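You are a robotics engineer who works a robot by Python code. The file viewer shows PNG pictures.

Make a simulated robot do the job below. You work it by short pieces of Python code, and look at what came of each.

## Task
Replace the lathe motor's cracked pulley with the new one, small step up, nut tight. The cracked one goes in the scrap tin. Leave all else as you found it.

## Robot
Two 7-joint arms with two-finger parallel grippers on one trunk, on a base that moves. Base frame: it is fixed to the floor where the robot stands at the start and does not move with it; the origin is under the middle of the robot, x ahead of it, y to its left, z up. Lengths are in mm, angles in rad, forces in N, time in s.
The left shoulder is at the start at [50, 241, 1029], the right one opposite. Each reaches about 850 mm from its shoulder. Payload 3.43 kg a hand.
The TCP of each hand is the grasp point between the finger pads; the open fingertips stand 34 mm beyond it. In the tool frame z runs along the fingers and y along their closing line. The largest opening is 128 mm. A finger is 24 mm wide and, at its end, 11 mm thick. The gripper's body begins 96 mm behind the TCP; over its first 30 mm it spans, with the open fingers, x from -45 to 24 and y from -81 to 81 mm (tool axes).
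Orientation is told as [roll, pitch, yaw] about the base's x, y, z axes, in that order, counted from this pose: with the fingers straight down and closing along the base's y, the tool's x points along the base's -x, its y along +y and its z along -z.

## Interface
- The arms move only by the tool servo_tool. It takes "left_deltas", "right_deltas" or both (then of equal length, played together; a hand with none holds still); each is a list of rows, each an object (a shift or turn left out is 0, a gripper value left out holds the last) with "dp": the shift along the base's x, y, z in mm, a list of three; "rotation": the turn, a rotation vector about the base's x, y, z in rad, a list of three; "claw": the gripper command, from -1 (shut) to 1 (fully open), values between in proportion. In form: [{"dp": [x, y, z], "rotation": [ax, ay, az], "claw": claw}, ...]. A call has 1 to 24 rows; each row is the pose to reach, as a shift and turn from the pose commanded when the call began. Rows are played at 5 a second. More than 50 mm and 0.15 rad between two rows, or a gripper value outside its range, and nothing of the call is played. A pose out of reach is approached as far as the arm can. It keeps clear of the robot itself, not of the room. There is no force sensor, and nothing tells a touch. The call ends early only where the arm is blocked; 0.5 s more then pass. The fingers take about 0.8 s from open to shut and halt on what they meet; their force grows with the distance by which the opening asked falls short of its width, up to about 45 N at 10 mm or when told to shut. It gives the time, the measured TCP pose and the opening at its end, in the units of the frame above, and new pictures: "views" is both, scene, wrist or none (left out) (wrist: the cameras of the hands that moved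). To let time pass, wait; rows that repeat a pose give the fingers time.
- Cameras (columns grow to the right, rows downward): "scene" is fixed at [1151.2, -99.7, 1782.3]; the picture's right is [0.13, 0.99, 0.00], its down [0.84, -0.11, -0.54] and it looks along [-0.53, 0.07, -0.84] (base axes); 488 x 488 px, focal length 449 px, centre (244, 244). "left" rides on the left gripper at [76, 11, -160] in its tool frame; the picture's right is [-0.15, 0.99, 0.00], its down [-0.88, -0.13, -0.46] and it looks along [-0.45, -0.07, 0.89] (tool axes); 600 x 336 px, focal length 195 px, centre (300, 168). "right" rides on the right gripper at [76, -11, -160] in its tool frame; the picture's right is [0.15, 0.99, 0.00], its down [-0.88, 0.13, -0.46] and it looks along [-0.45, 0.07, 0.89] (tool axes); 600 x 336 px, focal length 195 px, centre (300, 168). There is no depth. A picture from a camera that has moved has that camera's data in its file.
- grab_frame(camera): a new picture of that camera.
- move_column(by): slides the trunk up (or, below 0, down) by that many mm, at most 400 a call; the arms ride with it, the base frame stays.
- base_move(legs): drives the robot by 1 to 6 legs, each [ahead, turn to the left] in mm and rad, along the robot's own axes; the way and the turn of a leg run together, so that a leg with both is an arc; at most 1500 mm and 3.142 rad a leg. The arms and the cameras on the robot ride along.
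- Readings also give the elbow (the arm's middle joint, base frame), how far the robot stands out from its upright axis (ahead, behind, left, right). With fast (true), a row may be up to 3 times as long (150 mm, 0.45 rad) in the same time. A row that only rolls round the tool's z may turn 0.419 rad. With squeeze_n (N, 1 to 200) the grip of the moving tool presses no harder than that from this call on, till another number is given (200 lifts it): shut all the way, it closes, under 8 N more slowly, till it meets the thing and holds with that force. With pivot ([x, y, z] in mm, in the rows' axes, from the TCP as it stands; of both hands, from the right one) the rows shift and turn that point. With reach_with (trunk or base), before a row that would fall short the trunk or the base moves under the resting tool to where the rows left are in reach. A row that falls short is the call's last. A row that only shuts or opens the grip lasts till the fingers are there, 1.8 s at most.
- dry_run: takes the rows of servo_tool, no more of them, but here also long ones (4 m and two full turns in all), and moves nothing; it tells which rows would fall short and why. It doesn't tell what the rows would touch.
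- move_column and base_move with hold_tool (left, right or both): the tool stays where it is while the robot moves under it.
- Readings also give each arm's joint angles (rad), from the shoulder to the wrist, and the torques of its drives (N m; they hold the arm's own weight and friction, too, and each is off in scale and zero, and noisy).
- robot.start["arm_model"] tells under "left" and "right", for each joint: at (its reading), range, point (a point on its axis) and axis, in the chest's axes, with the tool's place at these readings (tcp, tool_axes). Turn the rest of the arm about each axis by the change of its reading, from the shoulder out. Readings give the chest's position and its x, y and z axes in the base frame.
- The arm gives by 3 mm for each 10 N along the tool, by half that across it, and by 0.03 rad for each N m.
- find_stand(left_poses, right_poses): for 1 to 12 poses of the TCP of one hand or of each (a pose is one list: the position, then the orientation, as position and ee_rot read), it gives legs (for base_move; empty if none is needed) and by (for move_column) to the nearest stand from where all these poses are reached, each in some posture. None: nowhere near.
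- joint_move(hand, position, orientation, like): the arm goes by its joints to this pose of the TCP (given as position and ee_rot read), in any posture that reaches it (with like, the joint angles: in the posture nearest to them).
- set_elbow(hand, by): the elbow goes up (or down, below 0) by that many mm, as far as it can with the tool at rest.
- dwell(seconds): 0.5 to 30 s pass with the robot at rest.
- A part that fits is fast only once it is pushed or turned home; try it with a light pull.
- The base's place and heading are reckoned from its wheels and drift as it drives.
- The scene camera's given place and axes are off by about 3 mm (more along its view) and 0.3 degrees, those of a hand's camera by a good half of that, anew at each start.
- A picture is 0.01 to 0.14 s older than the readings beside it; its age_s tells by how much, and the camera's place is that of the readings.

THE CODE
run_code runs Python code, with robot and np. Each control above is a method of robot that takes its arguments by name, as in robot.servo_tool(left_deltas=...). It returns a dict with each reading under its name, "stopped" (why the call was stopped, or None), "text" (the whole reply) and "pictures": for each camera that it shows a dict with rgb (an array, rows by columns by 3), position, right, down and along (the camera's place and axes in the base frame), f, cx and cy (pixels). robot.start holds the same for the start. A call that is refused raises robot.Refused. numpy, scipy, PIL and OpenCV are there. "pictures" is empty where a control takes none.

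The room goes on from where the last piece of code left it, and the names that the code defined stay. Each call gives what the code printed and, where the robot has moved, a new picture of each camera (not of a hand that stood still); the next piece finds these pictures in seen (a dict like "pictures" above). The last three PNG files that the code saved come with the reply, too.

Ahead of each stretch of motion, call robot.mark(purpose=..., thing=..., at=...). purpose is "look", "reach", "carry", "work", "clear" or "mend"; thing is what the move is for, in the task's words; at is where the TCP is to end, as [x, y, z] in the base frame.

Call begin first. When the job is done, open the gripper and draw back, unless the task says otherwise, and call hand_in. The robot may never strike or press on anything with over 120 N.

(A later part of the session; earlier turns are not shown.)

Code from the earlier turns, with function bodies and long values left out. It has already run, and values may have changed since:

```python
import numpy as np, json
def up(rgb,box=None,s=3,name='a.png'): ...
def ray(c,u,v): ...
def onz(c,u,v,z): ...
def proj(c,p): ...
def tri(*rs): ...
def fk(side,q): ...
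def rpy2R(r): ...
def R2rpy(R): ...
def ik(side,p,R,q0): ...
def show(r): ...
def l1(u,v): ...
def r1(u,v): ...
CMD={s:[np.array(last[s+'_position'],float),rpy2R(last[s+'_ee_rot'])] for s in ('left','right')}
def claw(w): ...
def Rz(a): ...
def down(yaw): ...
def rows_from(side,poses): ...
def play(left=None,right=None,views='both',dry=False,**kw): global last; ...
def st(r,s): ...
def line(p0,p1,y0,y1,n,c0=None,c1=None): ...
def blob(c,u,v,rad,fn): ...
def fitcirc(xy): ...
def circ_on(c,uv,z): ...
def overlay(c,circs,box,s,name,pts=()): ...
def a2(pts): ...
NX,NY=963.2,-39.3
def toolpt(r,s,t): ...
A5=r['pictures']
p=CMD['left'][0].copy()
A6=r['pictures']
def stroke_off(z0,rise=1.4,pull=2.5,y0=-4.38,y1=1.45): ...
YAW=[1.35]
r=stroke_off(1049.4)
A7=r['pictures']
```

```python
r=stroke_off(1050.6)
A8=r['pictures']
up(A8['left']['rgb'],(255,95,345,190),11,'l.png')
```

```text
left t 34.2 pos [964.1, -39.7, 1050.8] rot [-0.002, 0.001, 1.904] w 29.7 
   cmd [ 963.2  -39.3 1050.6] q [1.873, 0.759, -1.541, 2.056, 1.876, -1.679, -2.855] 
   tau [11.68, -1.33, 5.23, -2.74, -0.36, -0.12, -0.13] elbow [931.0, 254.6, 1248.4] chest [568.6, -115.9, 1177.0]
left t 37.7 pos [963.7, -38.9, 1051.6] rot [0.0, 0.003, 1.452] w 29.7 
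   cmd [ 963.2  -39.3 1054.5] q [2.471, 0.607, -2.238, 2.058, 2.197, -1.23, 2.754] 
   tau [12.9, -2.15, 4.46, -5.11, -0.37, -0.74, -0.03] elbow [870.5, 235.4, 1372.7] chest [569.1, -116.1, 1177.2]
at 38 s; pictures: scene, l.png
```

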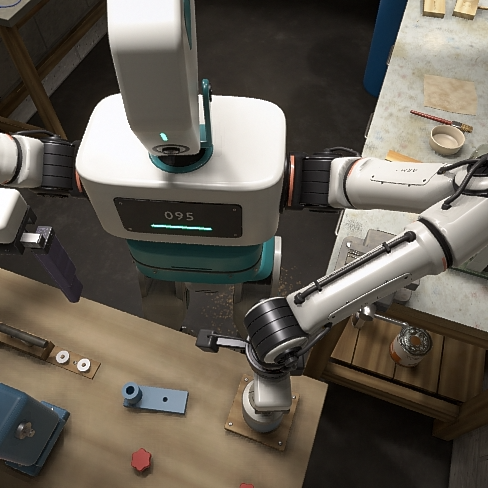

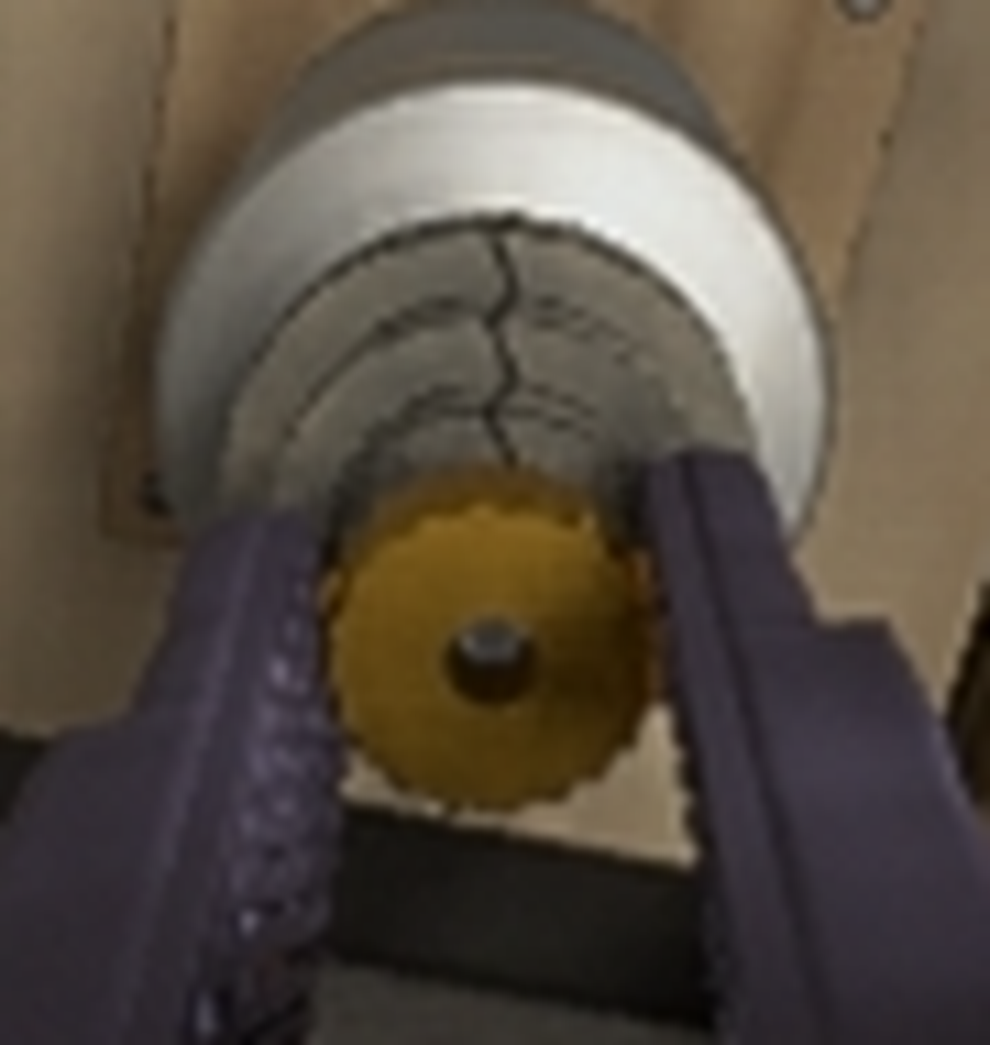

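```python
r=stroke_off(1051.9)
A9=r['pictures']
up(A9['left']['rgb'],(255,95,345,190),11,'l.png')
```

```text
left t 42.5 pos [963.9, -38.9, 1051.2] rot [-0.006, -0.001, 1.904] w 30.2 
   cmd [ 963.2  -39.3 1051.9] q [1.866, 0.757, -1.524, 2.056, 1.873, -1.691, -2.848] 
   tau [11.36, -1.31, 5.42, -2.57, -0.06, 0.01, -0.12] elbow [932.1, 256.1, 1242.1] chest [568.3, -116.6, 1176.7]
left t 46.0 pos [963.5, -39.2, 1054.0] rot [-0.001, 0.003, 1.452] w 30.2 
   cmd [ 963.2  -39.3 1055.8] q [2.466, 0.611, -2.229, 2.056, 2.196, -1.239, 2.754] 
   tau [13.86, -0.74, 6.27, -6.05, -0.41, -0.07, -0.13] elbow [868.7, 234.1, 1375.5] chest [568.7, -116.6, 1175.9]
at 46 s; pictures: scene, l.png
```

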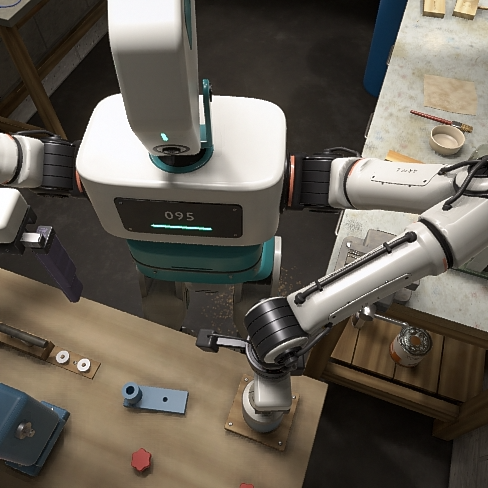

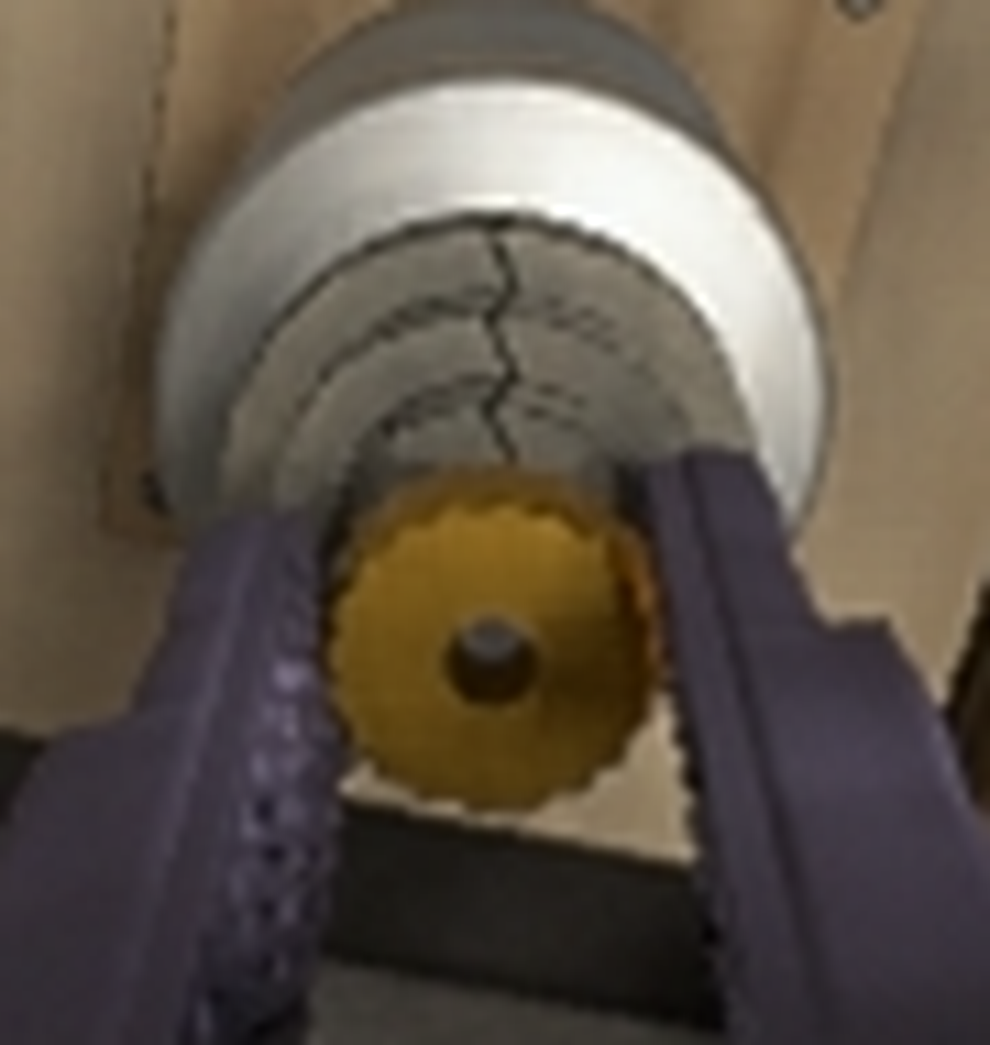

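```python
r=stroke_off(1053.3)
A10=r['pictures']
up(A10['left']['rgb'],(255,95,345,190),11,'l.png')
```

```text
left t 50.7 pos [963.6, -39.1, 1053.0] rot [-0.001, 0.001, 1.902] w 30.4 
   cmd [ 963.2  -39.3 1053.3] q [1.861, 0.763, -1.522, 2.058, 1.871, -1.688, -2.855] 
   tau [11.63, -0.43, 5.52, -2.79, -0.49, -0.16, -0.11] elbow [931.1, 256.7, 1247.7] chest [568.1, -117.2, 1179.5]
left t 54.2 pos [962.7, -39.3, 1054.2] rot [-0.001, 0.004, 1.454] w 30.4 
   cmd [ 963.2  -39.3 1057.2] q [2.48, 0.604, -2.243, 2.056, 2.206, -1.23, 2.749] 
   tau [13.52, -2.16, 6.77, -6.03, -0.08, 0.49, -0.05] elbow [869.0, 230.1, 1377.1] chest [569.3, -115.8, 1177.1]
at 54 s; pictures: scene, l.png
```

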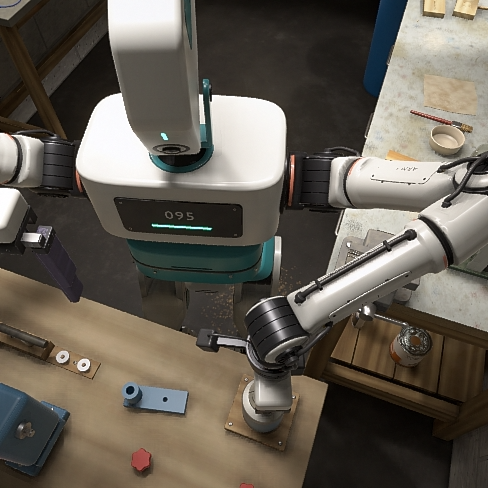

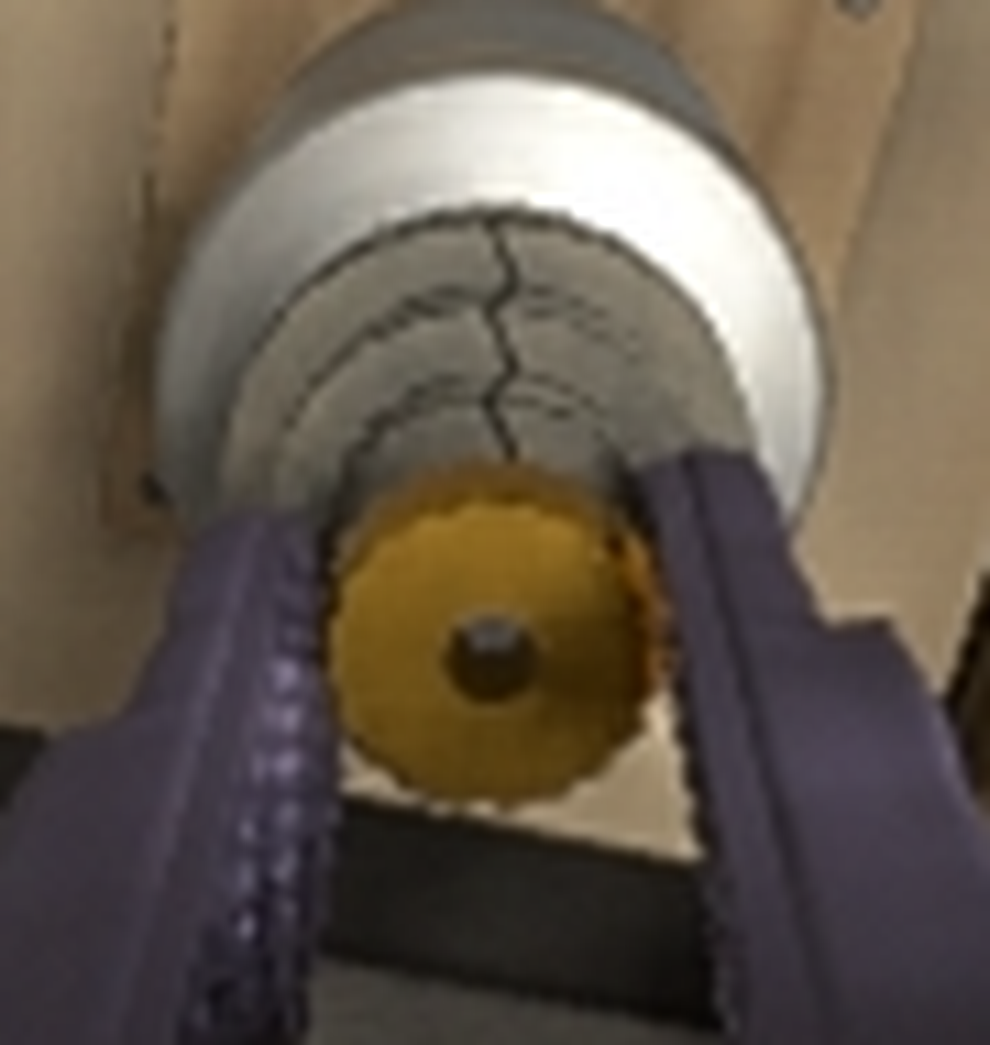

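```python
r=stroke_off(1054.2,rise=1.2)
A11=r['pictures']
up(A11['left']['rgb'],(255,95,345,190),11,'l.png')
```

```text
left t 59.0 pos [964.7, -39.4, 1053.4] rot [-0.003, -0.002, 1.902] w 30.6 
   cmd [ 963.2  -39.3 1054.2] q [1.869, 0.759, -1.522, 2.054, 1.88, -1.695, -2.854] 
   tau [11.91, -1.18, 5.36, -2.62, -0.08, -0.03, -0.11] elbow [932.3, 255.9, 1245.1] chest [567.5, -115.9, 1175.4]
left t 62.5 pos [965.0, -39.2, 1058.9] rot [0.004, -0.002, 1.454] w 30.6 
   cmd [ 963.2  -39.3 1057.9] q [2.464, 0.613, -2.217, 2.042, 2.203, -1.262, 2.749] 
   tau [10.25, -2.53, 4.32, -5.16, -0.26, 0.29, -0.17] elbow [872.5, 236.5, 1373.5] chest [568.5, -116.4, 1177.9]
at 62 s; pictures: scene, left, l.png
```

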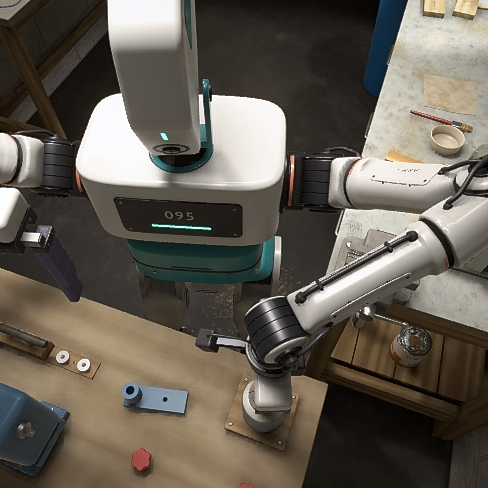

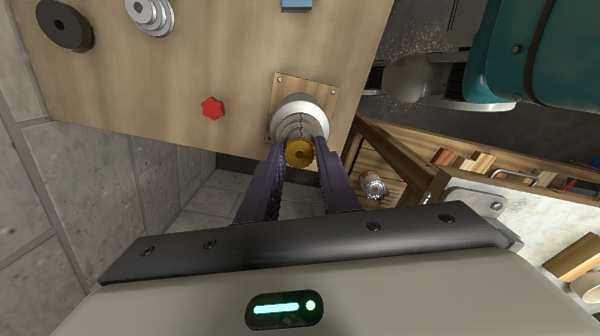

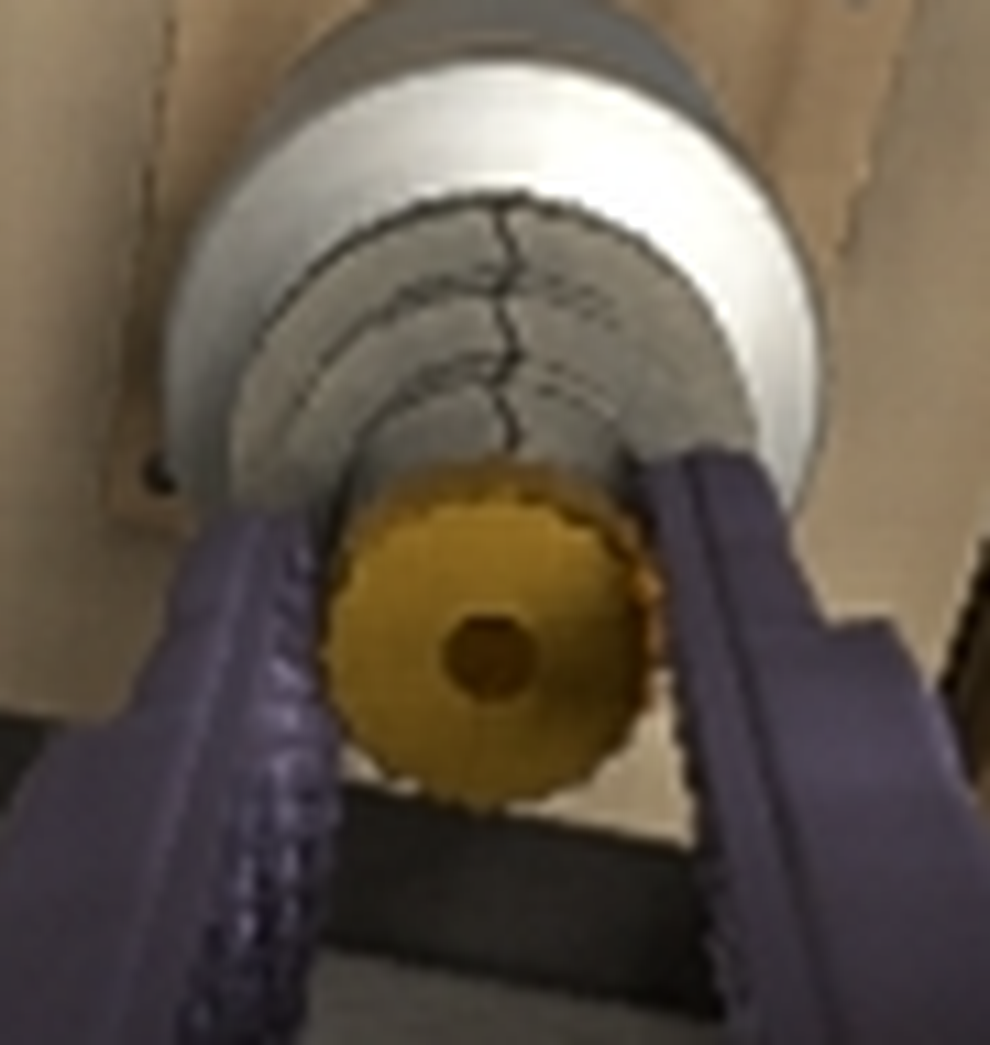

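```python
NUTOFF=dict(r)
robot.mark(purpose='carry',thing="lathe motor's nut",at=[NX,NY,1125])
r=play(left=[([NX,NY,z],down(1.45),None) for z in (1066,1085,1108,1125)])
st(r,'left')
A12=r['pictures']
up(A12['left']['rgb'],(265,85,335,175),13,'l.png')
```

```text
left t 63.6 pos [965.5, -39.5, 1127.2] rot [0.001, 0.002, 1.449] w 30.6 
   cmd [ 963.2  -39.3 1125. ] q [2.559, 0.611, -2.145, 1.923, 2.325, -1.431, 2.679] 
   tau [9.96, -1.81, 4.47, -4.81, -0.12, -0.01, -0.05] elbow [852.8, 239.0, 1388.9] chest [568.6, -116.5, 1177.4]
at 64 s; pictures: scene, left, l.png
```

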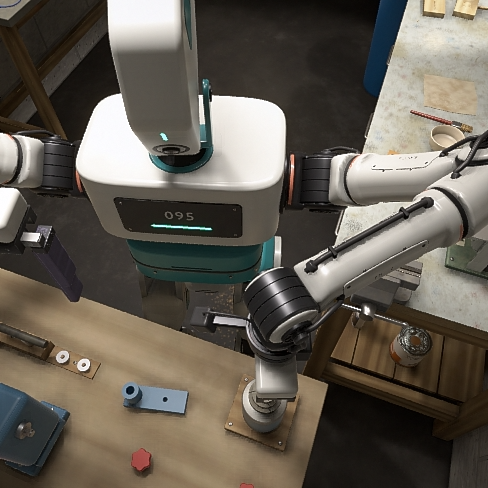

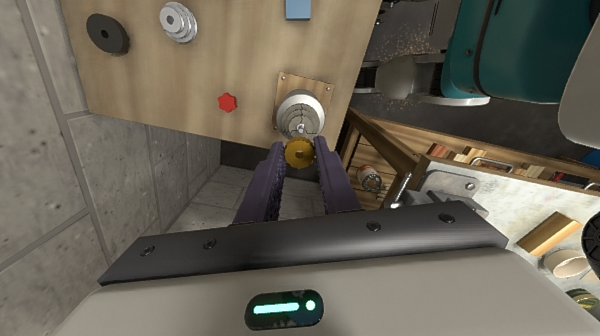

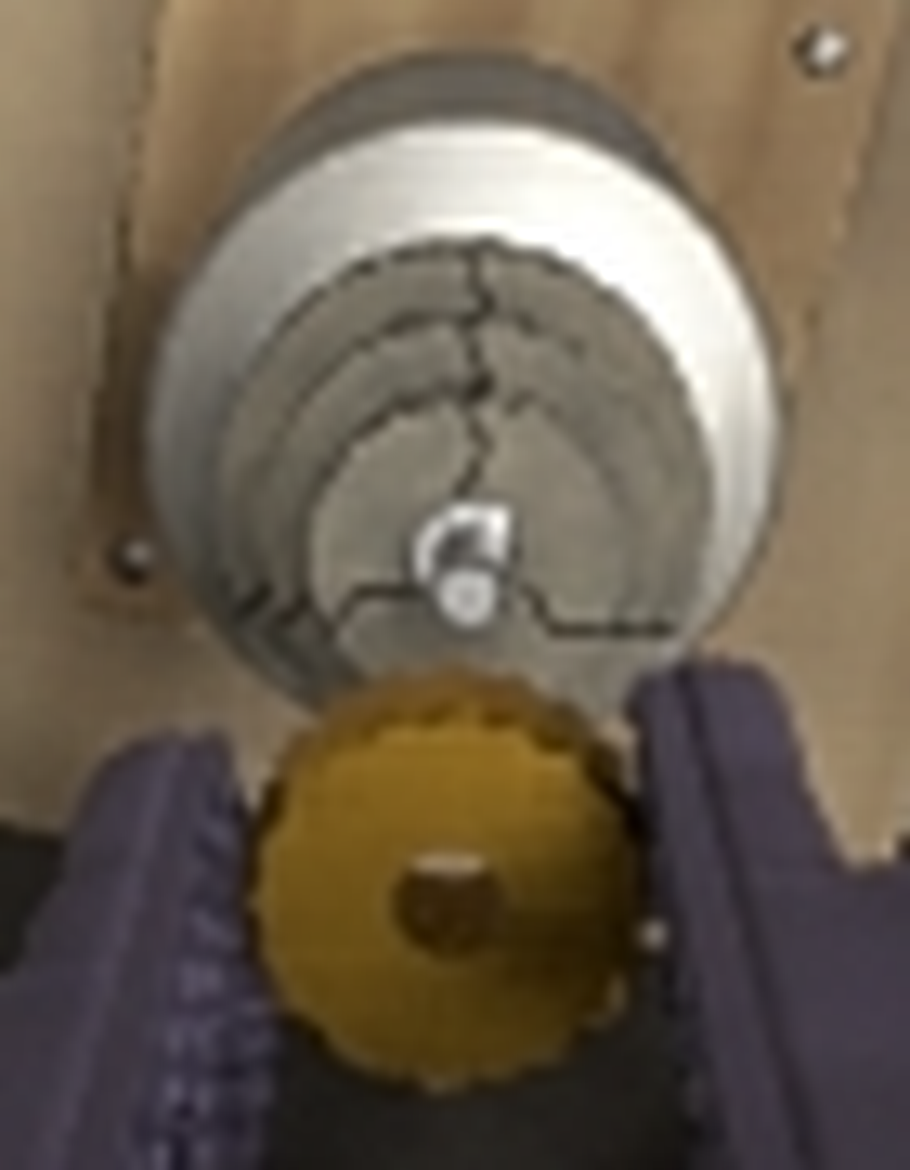

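```python
def ease(n): 
    t=np.arange(1,n+1)/n
    return t
n=12
Lp=[(np.array([NX,NY,1125])+(np.array([935,195,1125])-[NX,NY,1125])*min(1,k/9),down(1.45+(-0.2-1.45)*k/n),None) for k in range(1,n+1)]
p0=CMD['right'][0].copy(); p1=np.array([963.5,-39.3,1085])
Rp=[]
for k in range(1,n+1):
    s=k/n
    sh=np.sin(s*np.pi/2)*0.5+0.5*s
    sz=s**1.3
    Rp.append((np.array([p0[0]+(p1[0]-p0[0])*sh,p0[1]+(p1[1]-p0[1])*sh,p0[2]+(p1[2]-p0[2])*sz]),down(-0.207+0.407*s),1+(claw(62)-1)*s))
print([round(float(np.linalg.norm(Rp[i][0]-(Rp[i-1][0] if i else p0))),1) for i in range(n)])
print([round(float(np.linalg.norm((Rp[i][0]-Lp[i][0])[:2])),1) for i in range(n)])
d=play(left=Lp,right=Rp,dry=True)
if 'every row' in d['text']:
    robot.mark(purpose='reach',thing="cracked pulley",at=list(p1))
    r=play(left=Lp,right=Rp)
    st(r,'left');st(r,'right')
    B1=r['pictures']
    up(B1['right']['rgb'],(260,90,340,180),11,'r.png')
    u,v=proj(B1['left'],[963.5,-39.3,1000]); up(B1['left']['rgb'],(int(u-45),int(v-45),int(u+45),int(v+45)),11,'l.png')
```

```text
[35.3, 36.2, 36.4, 36.2, 35.7, 34.9, 33.9, 32.8, 31.6, 30.4, 29.3, 28.4]
[308.9, 299.5, 291.3, 284.7, 279.9, 277.2, 276.9, 279.1, 284.0, 265.4, 249.4, 236.0]
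every row is in reach
left t 66.8 pos [936.5, 195.3, 1126.5] rot [0.0, 0.0, -0.203] w 30.6 
   cmd [ 935.  195. 1125.] q [2.688, 1.44, -2.075, 2.103, 2.018, -2.014, 0.74] 
   tau [5.05, -9.27, 4.63, -2.4, -0.21, 0.03, -0.05] elbow [765.2, 401.4, 1225.1] chest [568.5, -116.6, 1178.3]
right t 66.8 pos [960.1, -44.4, 1100.5] rot [0.004, 0.003, 0.178] w 61.9 
   cmd [ 963.5  -39.3 1085. ] q [2.091, -0.262, -1.642, 1.168, 2.119, -1.583, 1.028] 
   tau [10.52, 5.48, 5.92, -2.21, -0.02, 0.07, -0.01] elbow [836.5, -320.6, 1324.7] chest [568.5, -116.6, 1178.3]
at 67 s; pictures: scene, right, left, r.png, l.png
```

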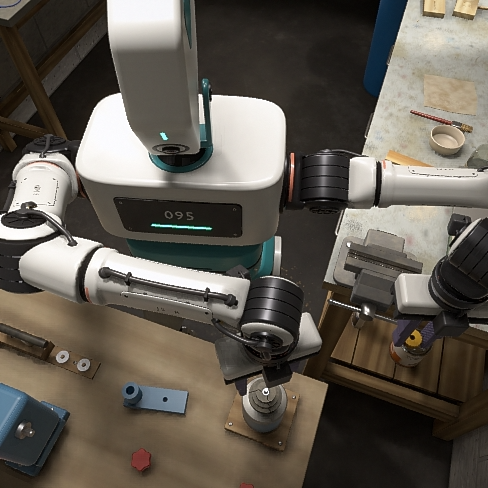

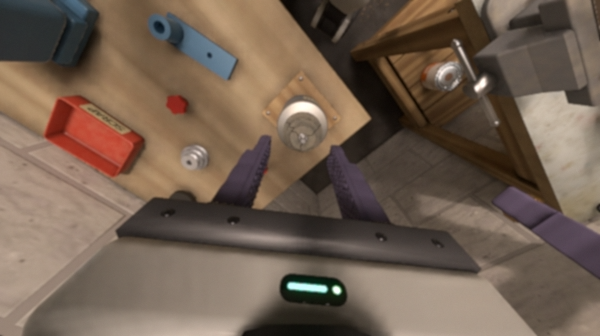

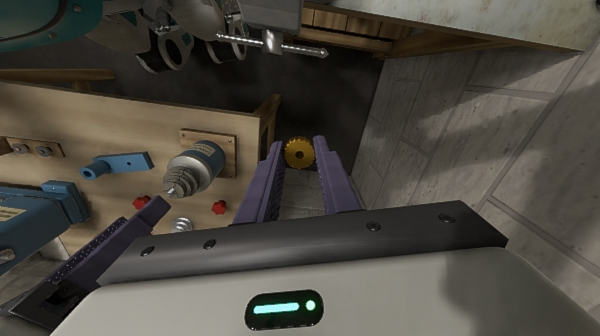

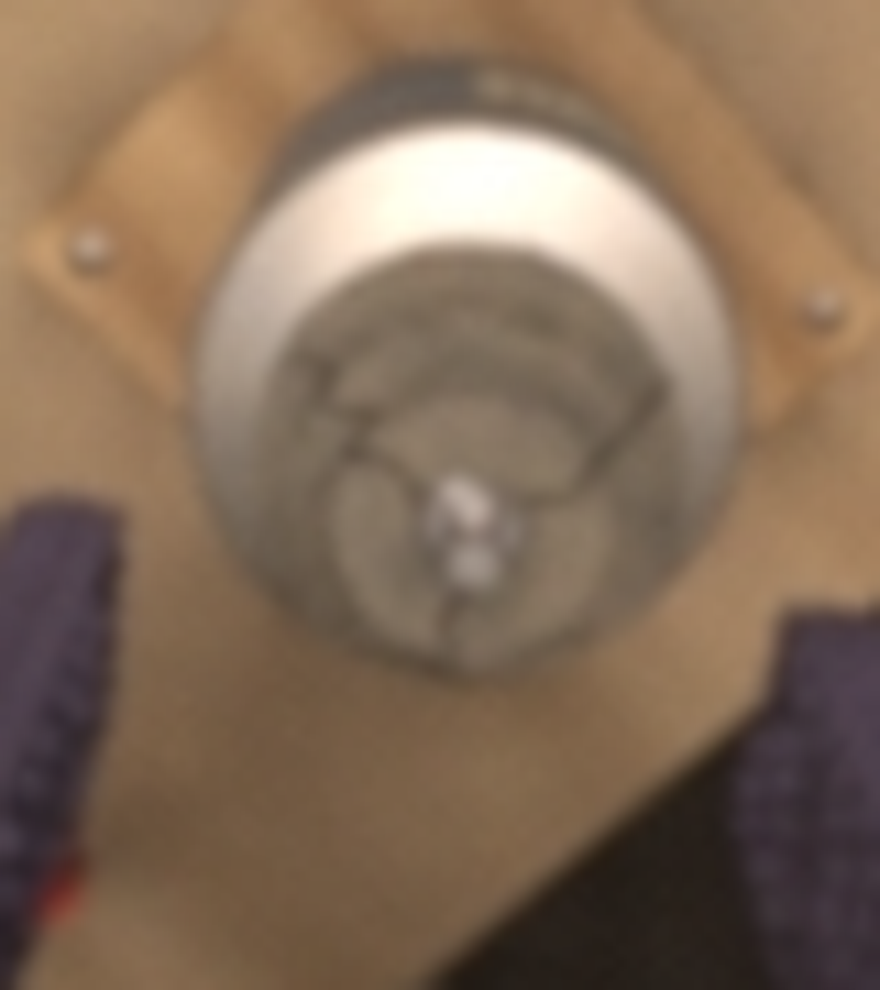

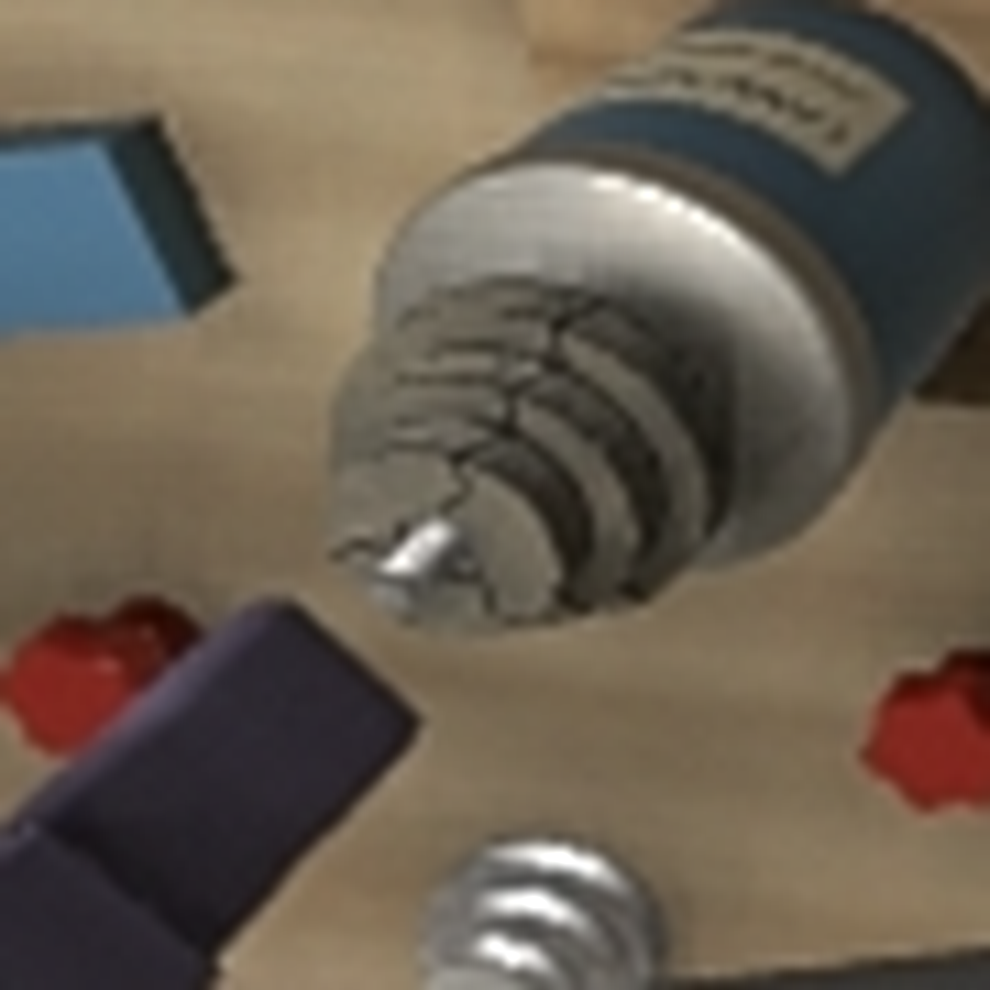

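```python
print(r['text'])
g=robot.grab_frame(camera='right'); print(g['text']); print(g.keys())
print(g['pictures']['right']['position'],B1['right']['position'],B1['right']['age_s'])
```

```text
time_s: 66.8
left_position: [936.5, 195.3, 1126.5]
left_ee_rot: [0.0, 0.0, -0.203]
left_grip_width: 30.6
left_joint angles: [2.688, 1.44, -2.075, 2.103, 2.018, -2.014, 0.74]
left_joint torques: [5.05, -9.27, 4.63, -2.4, -0.21, 0.03, -0.05]
left_elbow: [765.2, 401.4, 1225.1]
right_position: [960.1, -44.4, 1100.5]
right_ee_rot: [0.004, 0.003, 0.178]
right_grip_width: 61.9
right_joint angles: [2.091, -0.262, -1.642, 1.168, 2.119, -1.583, 1.028]
right_joint torques: [10.52, 5.48, 5.92, -2.21, -0.02, 0.07, -0.01]
right_elbow: [836.5, -320.6, 1324.7]
right hand out of reach, approached as far as the arm can: row 12 (row 12: the arm would meet the robot's body; short by 16.0 mm and 0.017 rad)
left joints allow a turn about the tool's z of: [3.665, -2.269]
right joints allow a turn about the tool's z of: [0.0, -4.014]
trunk travel left (down, up): [-348.0, 53.0]
robot x, y, heading: [570.4, -116.1, -0.208]
stands out: [417.0, 280.0, 610.0, 303.0]
chest position: [568.5, -116.6, 1178.3]
chest axes: [[0.9782, -0.2075, 0.0001], [0.2075, 0.9782, 0.0001], [-0.0001, -0.0001, 1.0]]
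taken
dict_keys(['stopped', 'text', 'taken', 'pictures'])
[ 889.2  -69.8 1263.2] [ 889.2  -69.8 1263.2] 0.033
at 67 s; pictures: none, as the robot has not moved
```

```python
robot.mark(purpose='reach',thing="cracked pulley",at=[960,-44,1100])
r=robot.base_move(legs=[[0,0.15]],hold_tool='both')
last=r
print(r['text'])
for s in ('left','right'): CMD[s]=[np.array(r[s+'_position'],float),rpy2R(r[s+'_ee_rot'])]
B2={k:robot.grab_frame(camera=k)['pictures'][k] for k in ('left','right','scene')}
up(B2['right']['rgb'],(260,90,340,180),11,'r.png')
u,v=proj(B2['left'],[963.5,-39.3,1000]); print(u,v); up(B2['left']['rgb'],(int(u-45),int(v-45),int(u+45),int(v+45)),11,'l.png')
```

```text
time_s: 69.0
left_position: [936.7, 193.0, 1125.9]
left_ee_rot: [-0.003, 0.001, -0.204]
left_grip_width: 30.6
left_joint angles: [2.583, 1.183, -2.114, 1.997, 2.063, -1.803, 0.627]
left_joint torques: [7.77, -6.84, 5.18, -3.3, -0.06, -0.07, -0.1]
left_elbow: [728.8, 397.1, 1282.0]
right_position: [961.1, -46.1, 1101.4]
right_ee_rot: [0.003, -0.004, 0.182]
right_grip_width: 61.9
right_joint angles: [2.093, -0.073, -1.662, 1.346, 2.105, -1.566, 1.152]
right_joint torques: [10.92, 3.91, 6.2, -2.7, 0.01, -0.07, -0.08]
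right_elbow: [873.3, -332.5, 1329.1]
trunk travel left (down, up): [-347.0, 54.0]
robot x, y, heading: [571.4, -115.8, -0.063]
stands out: [435.0, 280.0, 591.0, 295.0]
chest position: [567.5, -115.9, 1175.1]
chest axes: [[0.9981, -0.0612, -0.0002], [0.0612, 0.9981, 0.0], [0.0002, 0.0, 1.0]]
178.92897912422183 185.4179212716989
at 69 s; pictures: scene, r.png, l.png
```

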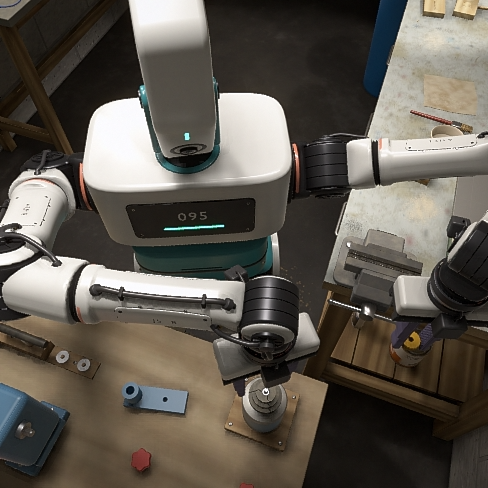

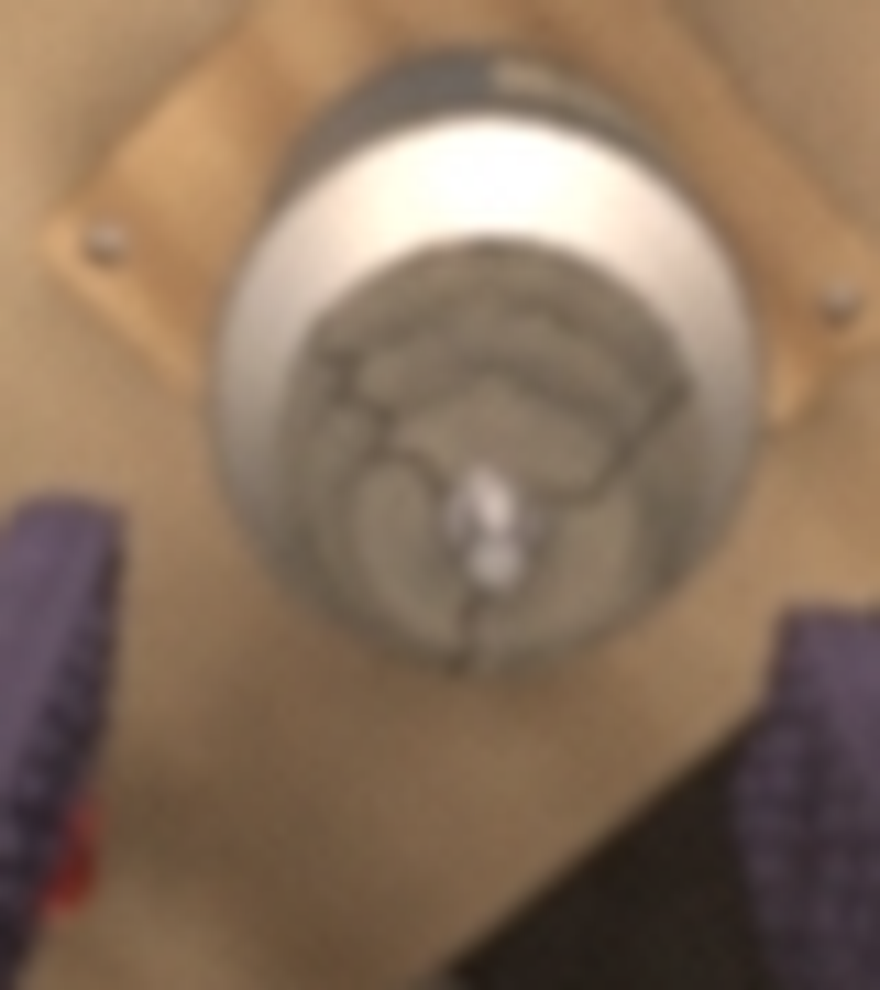

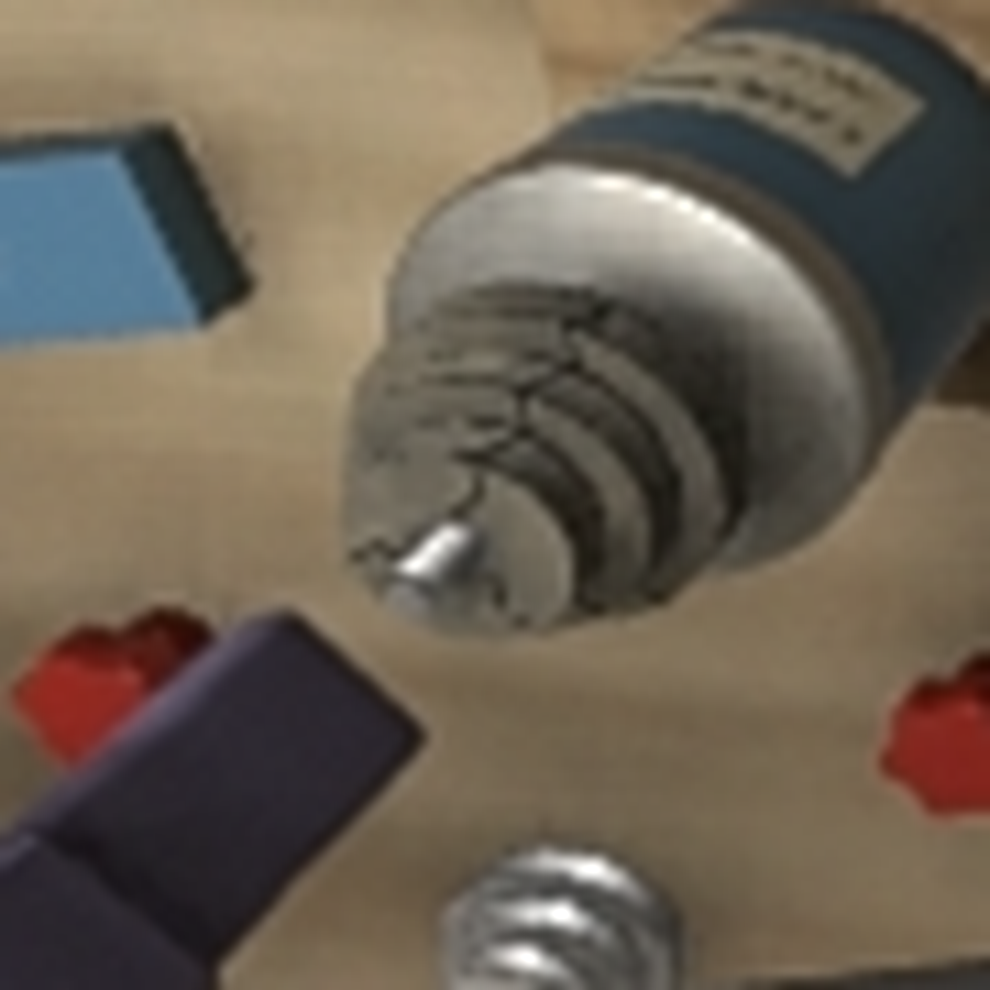

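```python
up(B2['scene']['rgb'],(245,375,287,420),20,'s.png')
tl=ray(B2['left'],133+410/11,140+597/11); tr=ray(B2['right'],260+497/11,90+565/11)
print('tip',tri(tl,tr))
for z in (1020,1023): print(z,onz(B2['right'],260+497/11,90+565/11,z),onz(B2['left'],133+410/11,140+597/11,z),onz(A12['left'],265+467/13,85+598/13,z))
X,Y=964.0,-40.5
circs=[(X,Y,1022,3.5,'cyan'),(X,Y,1008,18,'red'),(X,Y,996,18,'yellow'),(X,Y,996,24,'blue'),(X,Y,984,30,'lime'),(X,Y,972,30,'lime'),(X,Y,960,40,'magenta')]
overlay(B2['left'],circs,(155,145,220,205),16,'l.png')
overlay(B2['right'],circs,(275,95,335,160),15,'r.png')
```

```text
tip (array([ 963.7,  -36.2, 1029.1]), [0.7460765353188469, 0.7460765353191052])
1020 [ 967.5  -34.8 1020. ] [ 966.3  -45.1 1020. ] [ 964.9  -36.8 1020. ]
1023 [ 966.5  -35.2 1023. ] [ 965.2  -42.1 1023. ] [ 964.7  -37.6 1023. ]
at 69 s; pictures: s.png, l.png, r.png
```

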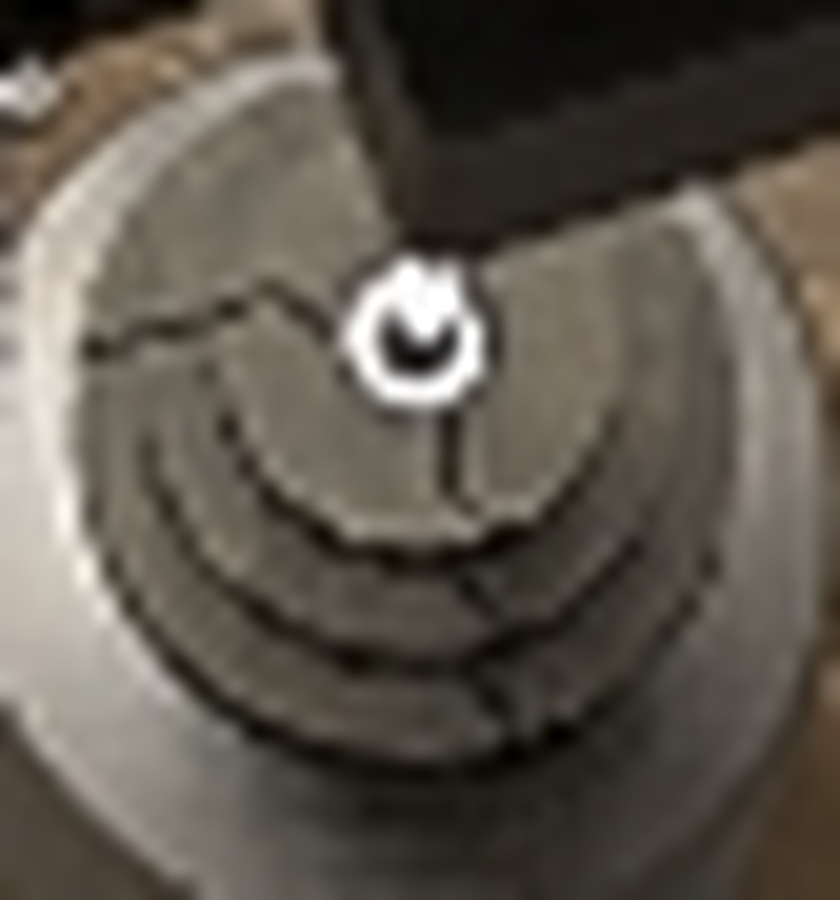

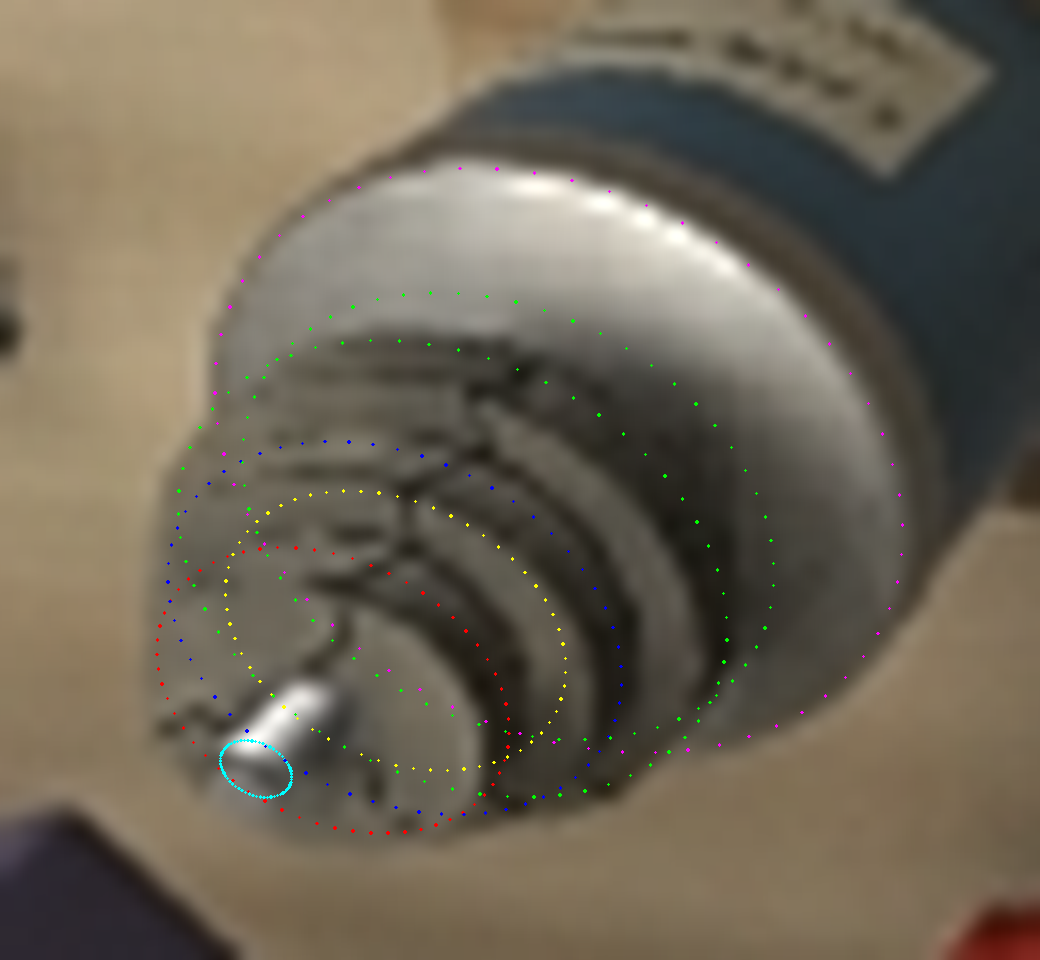

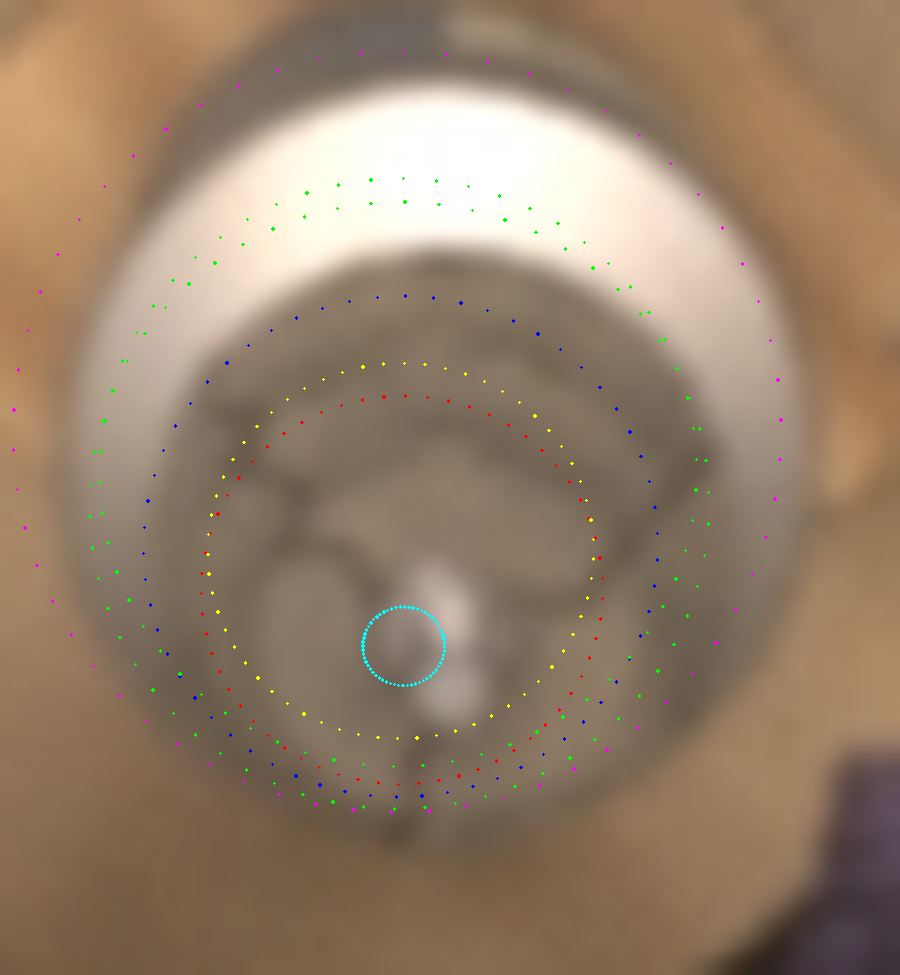

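```python
r=last; w=r['right_grip_width']/2
tips=[toolpt(r,'right',[x,y,34]) for x in(-12,12) for y in (-w,w)]
tips_o=[toolpt(r,'right',[x,y,34]) for x in(-12,12) for y in (-w-11,w+11)]
overlay(B2['right'],[],(240,115,370,185),10,'r.png',pts=tips+tips_o)
overlay(B2['left'],[],(120,170,190,230),14,'l.png',pts=tips+tips_o)
overlay(B2['scene'],[],(225,355,305,420),12,'s.png',pts=tips+tips_o)
```

```text
at 69 s; pictures: r.png, l.png, s.png
```

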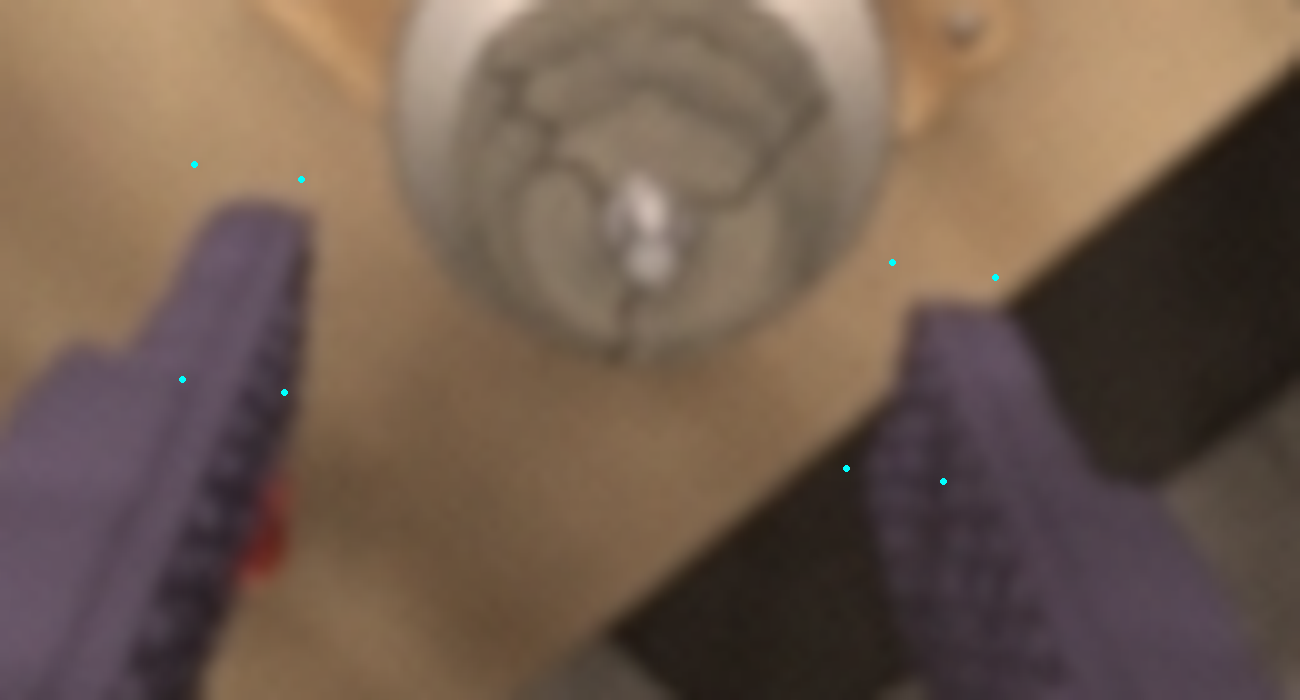

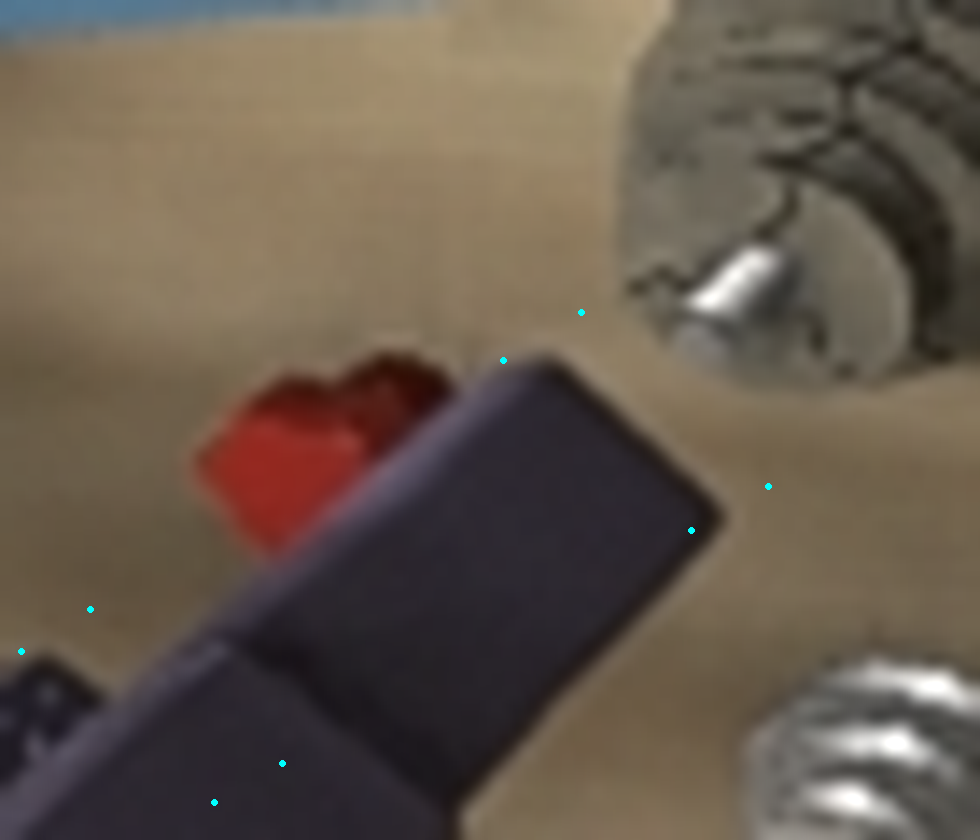

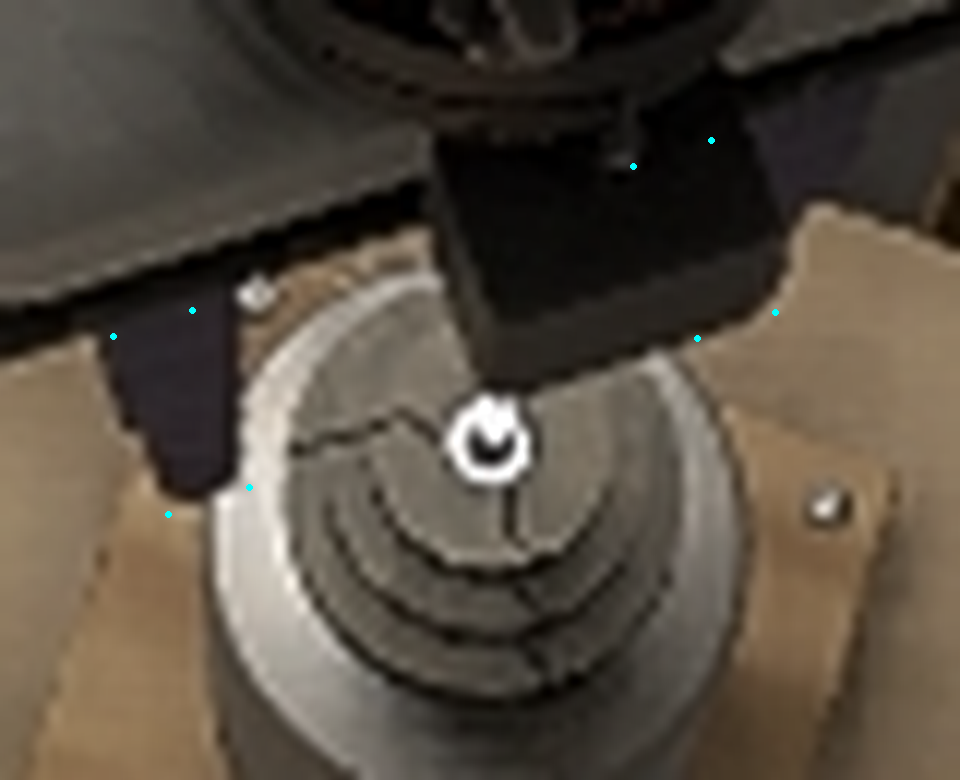

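```python
def cal(c,side):
    c=dict(c); du,dv={'right':(1.7,2.5),'left':(-1.4,0.5)}[side]; c['cx']=c['cx']+du; c['cy']=c['cy']+dv; return c
print(onz(cal(B2['right'],'right'),260+497/11,90+565/11,1023), onz(cal(B2['left'],'left'),133+410/11,140+597/11,1023))
PX,PY=963.7,-38.8
p0=CMD['right'][0]
path=[([962.5,-41,1082],down(0.19),claw(58)),([PX,PY,1060],down(0.2),claw(54)),([PX,PY,1046],down(0.2),claw(52)),([PX,PY,1039.5],down(0.2),claw(52))]
d=play(right=path,dry=True)
robot.mark(purpose='reach',thing="cracked pulley",at=[PX,PY,1039.5])
r=play(right=path); st(r,'right'); print([l for l in r['text'].split('\n') if 'reach' in l])
B3={k:robot.grab_frame(camera=k)['pictures'][k] for k in ('left','right','scene')}
def tipsof(r,s):
    w=r[s+'_grip_width']/2
    return [toolpt(r,s,[x,y,34]) for x in(-11,11) for y in (-w,w)]
overlay(cal(B3['right'],'right'),[],(255,105,345,195),11,'r.png',pts=tipsof(r,'right')+[toolpt(r,'right',[0,0,1039.5-1023])])
overlay(cal(B3['left'],'left'),[],(140,145,220,225),13,'l.png',pts=tipsof(r,'right'))
```

```text
[ 964.   -38.4 1023. ] [ 965.2  -39.3 1023. ]
every row is in reach
right t 70.1 pos [963.8, -37.3, 1038.0] rot [-0.001, 0.0, 0.203] w 51.7 
   cmd [ 963.7  -38.8 1039.5] q [1.986, -0.096, -1.723, 1.395, 2.014, -1.468, 1.171] 
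   tau [10.75, 3.84, 6.55, -2.22, -0.03, 0.04, -0.13] elbow [887.7, -326.5, 1297.8] chest [567.4, -115.8, 1175.1]
[]
at 70 s; pictures: scene, right, r.png, l.png
```

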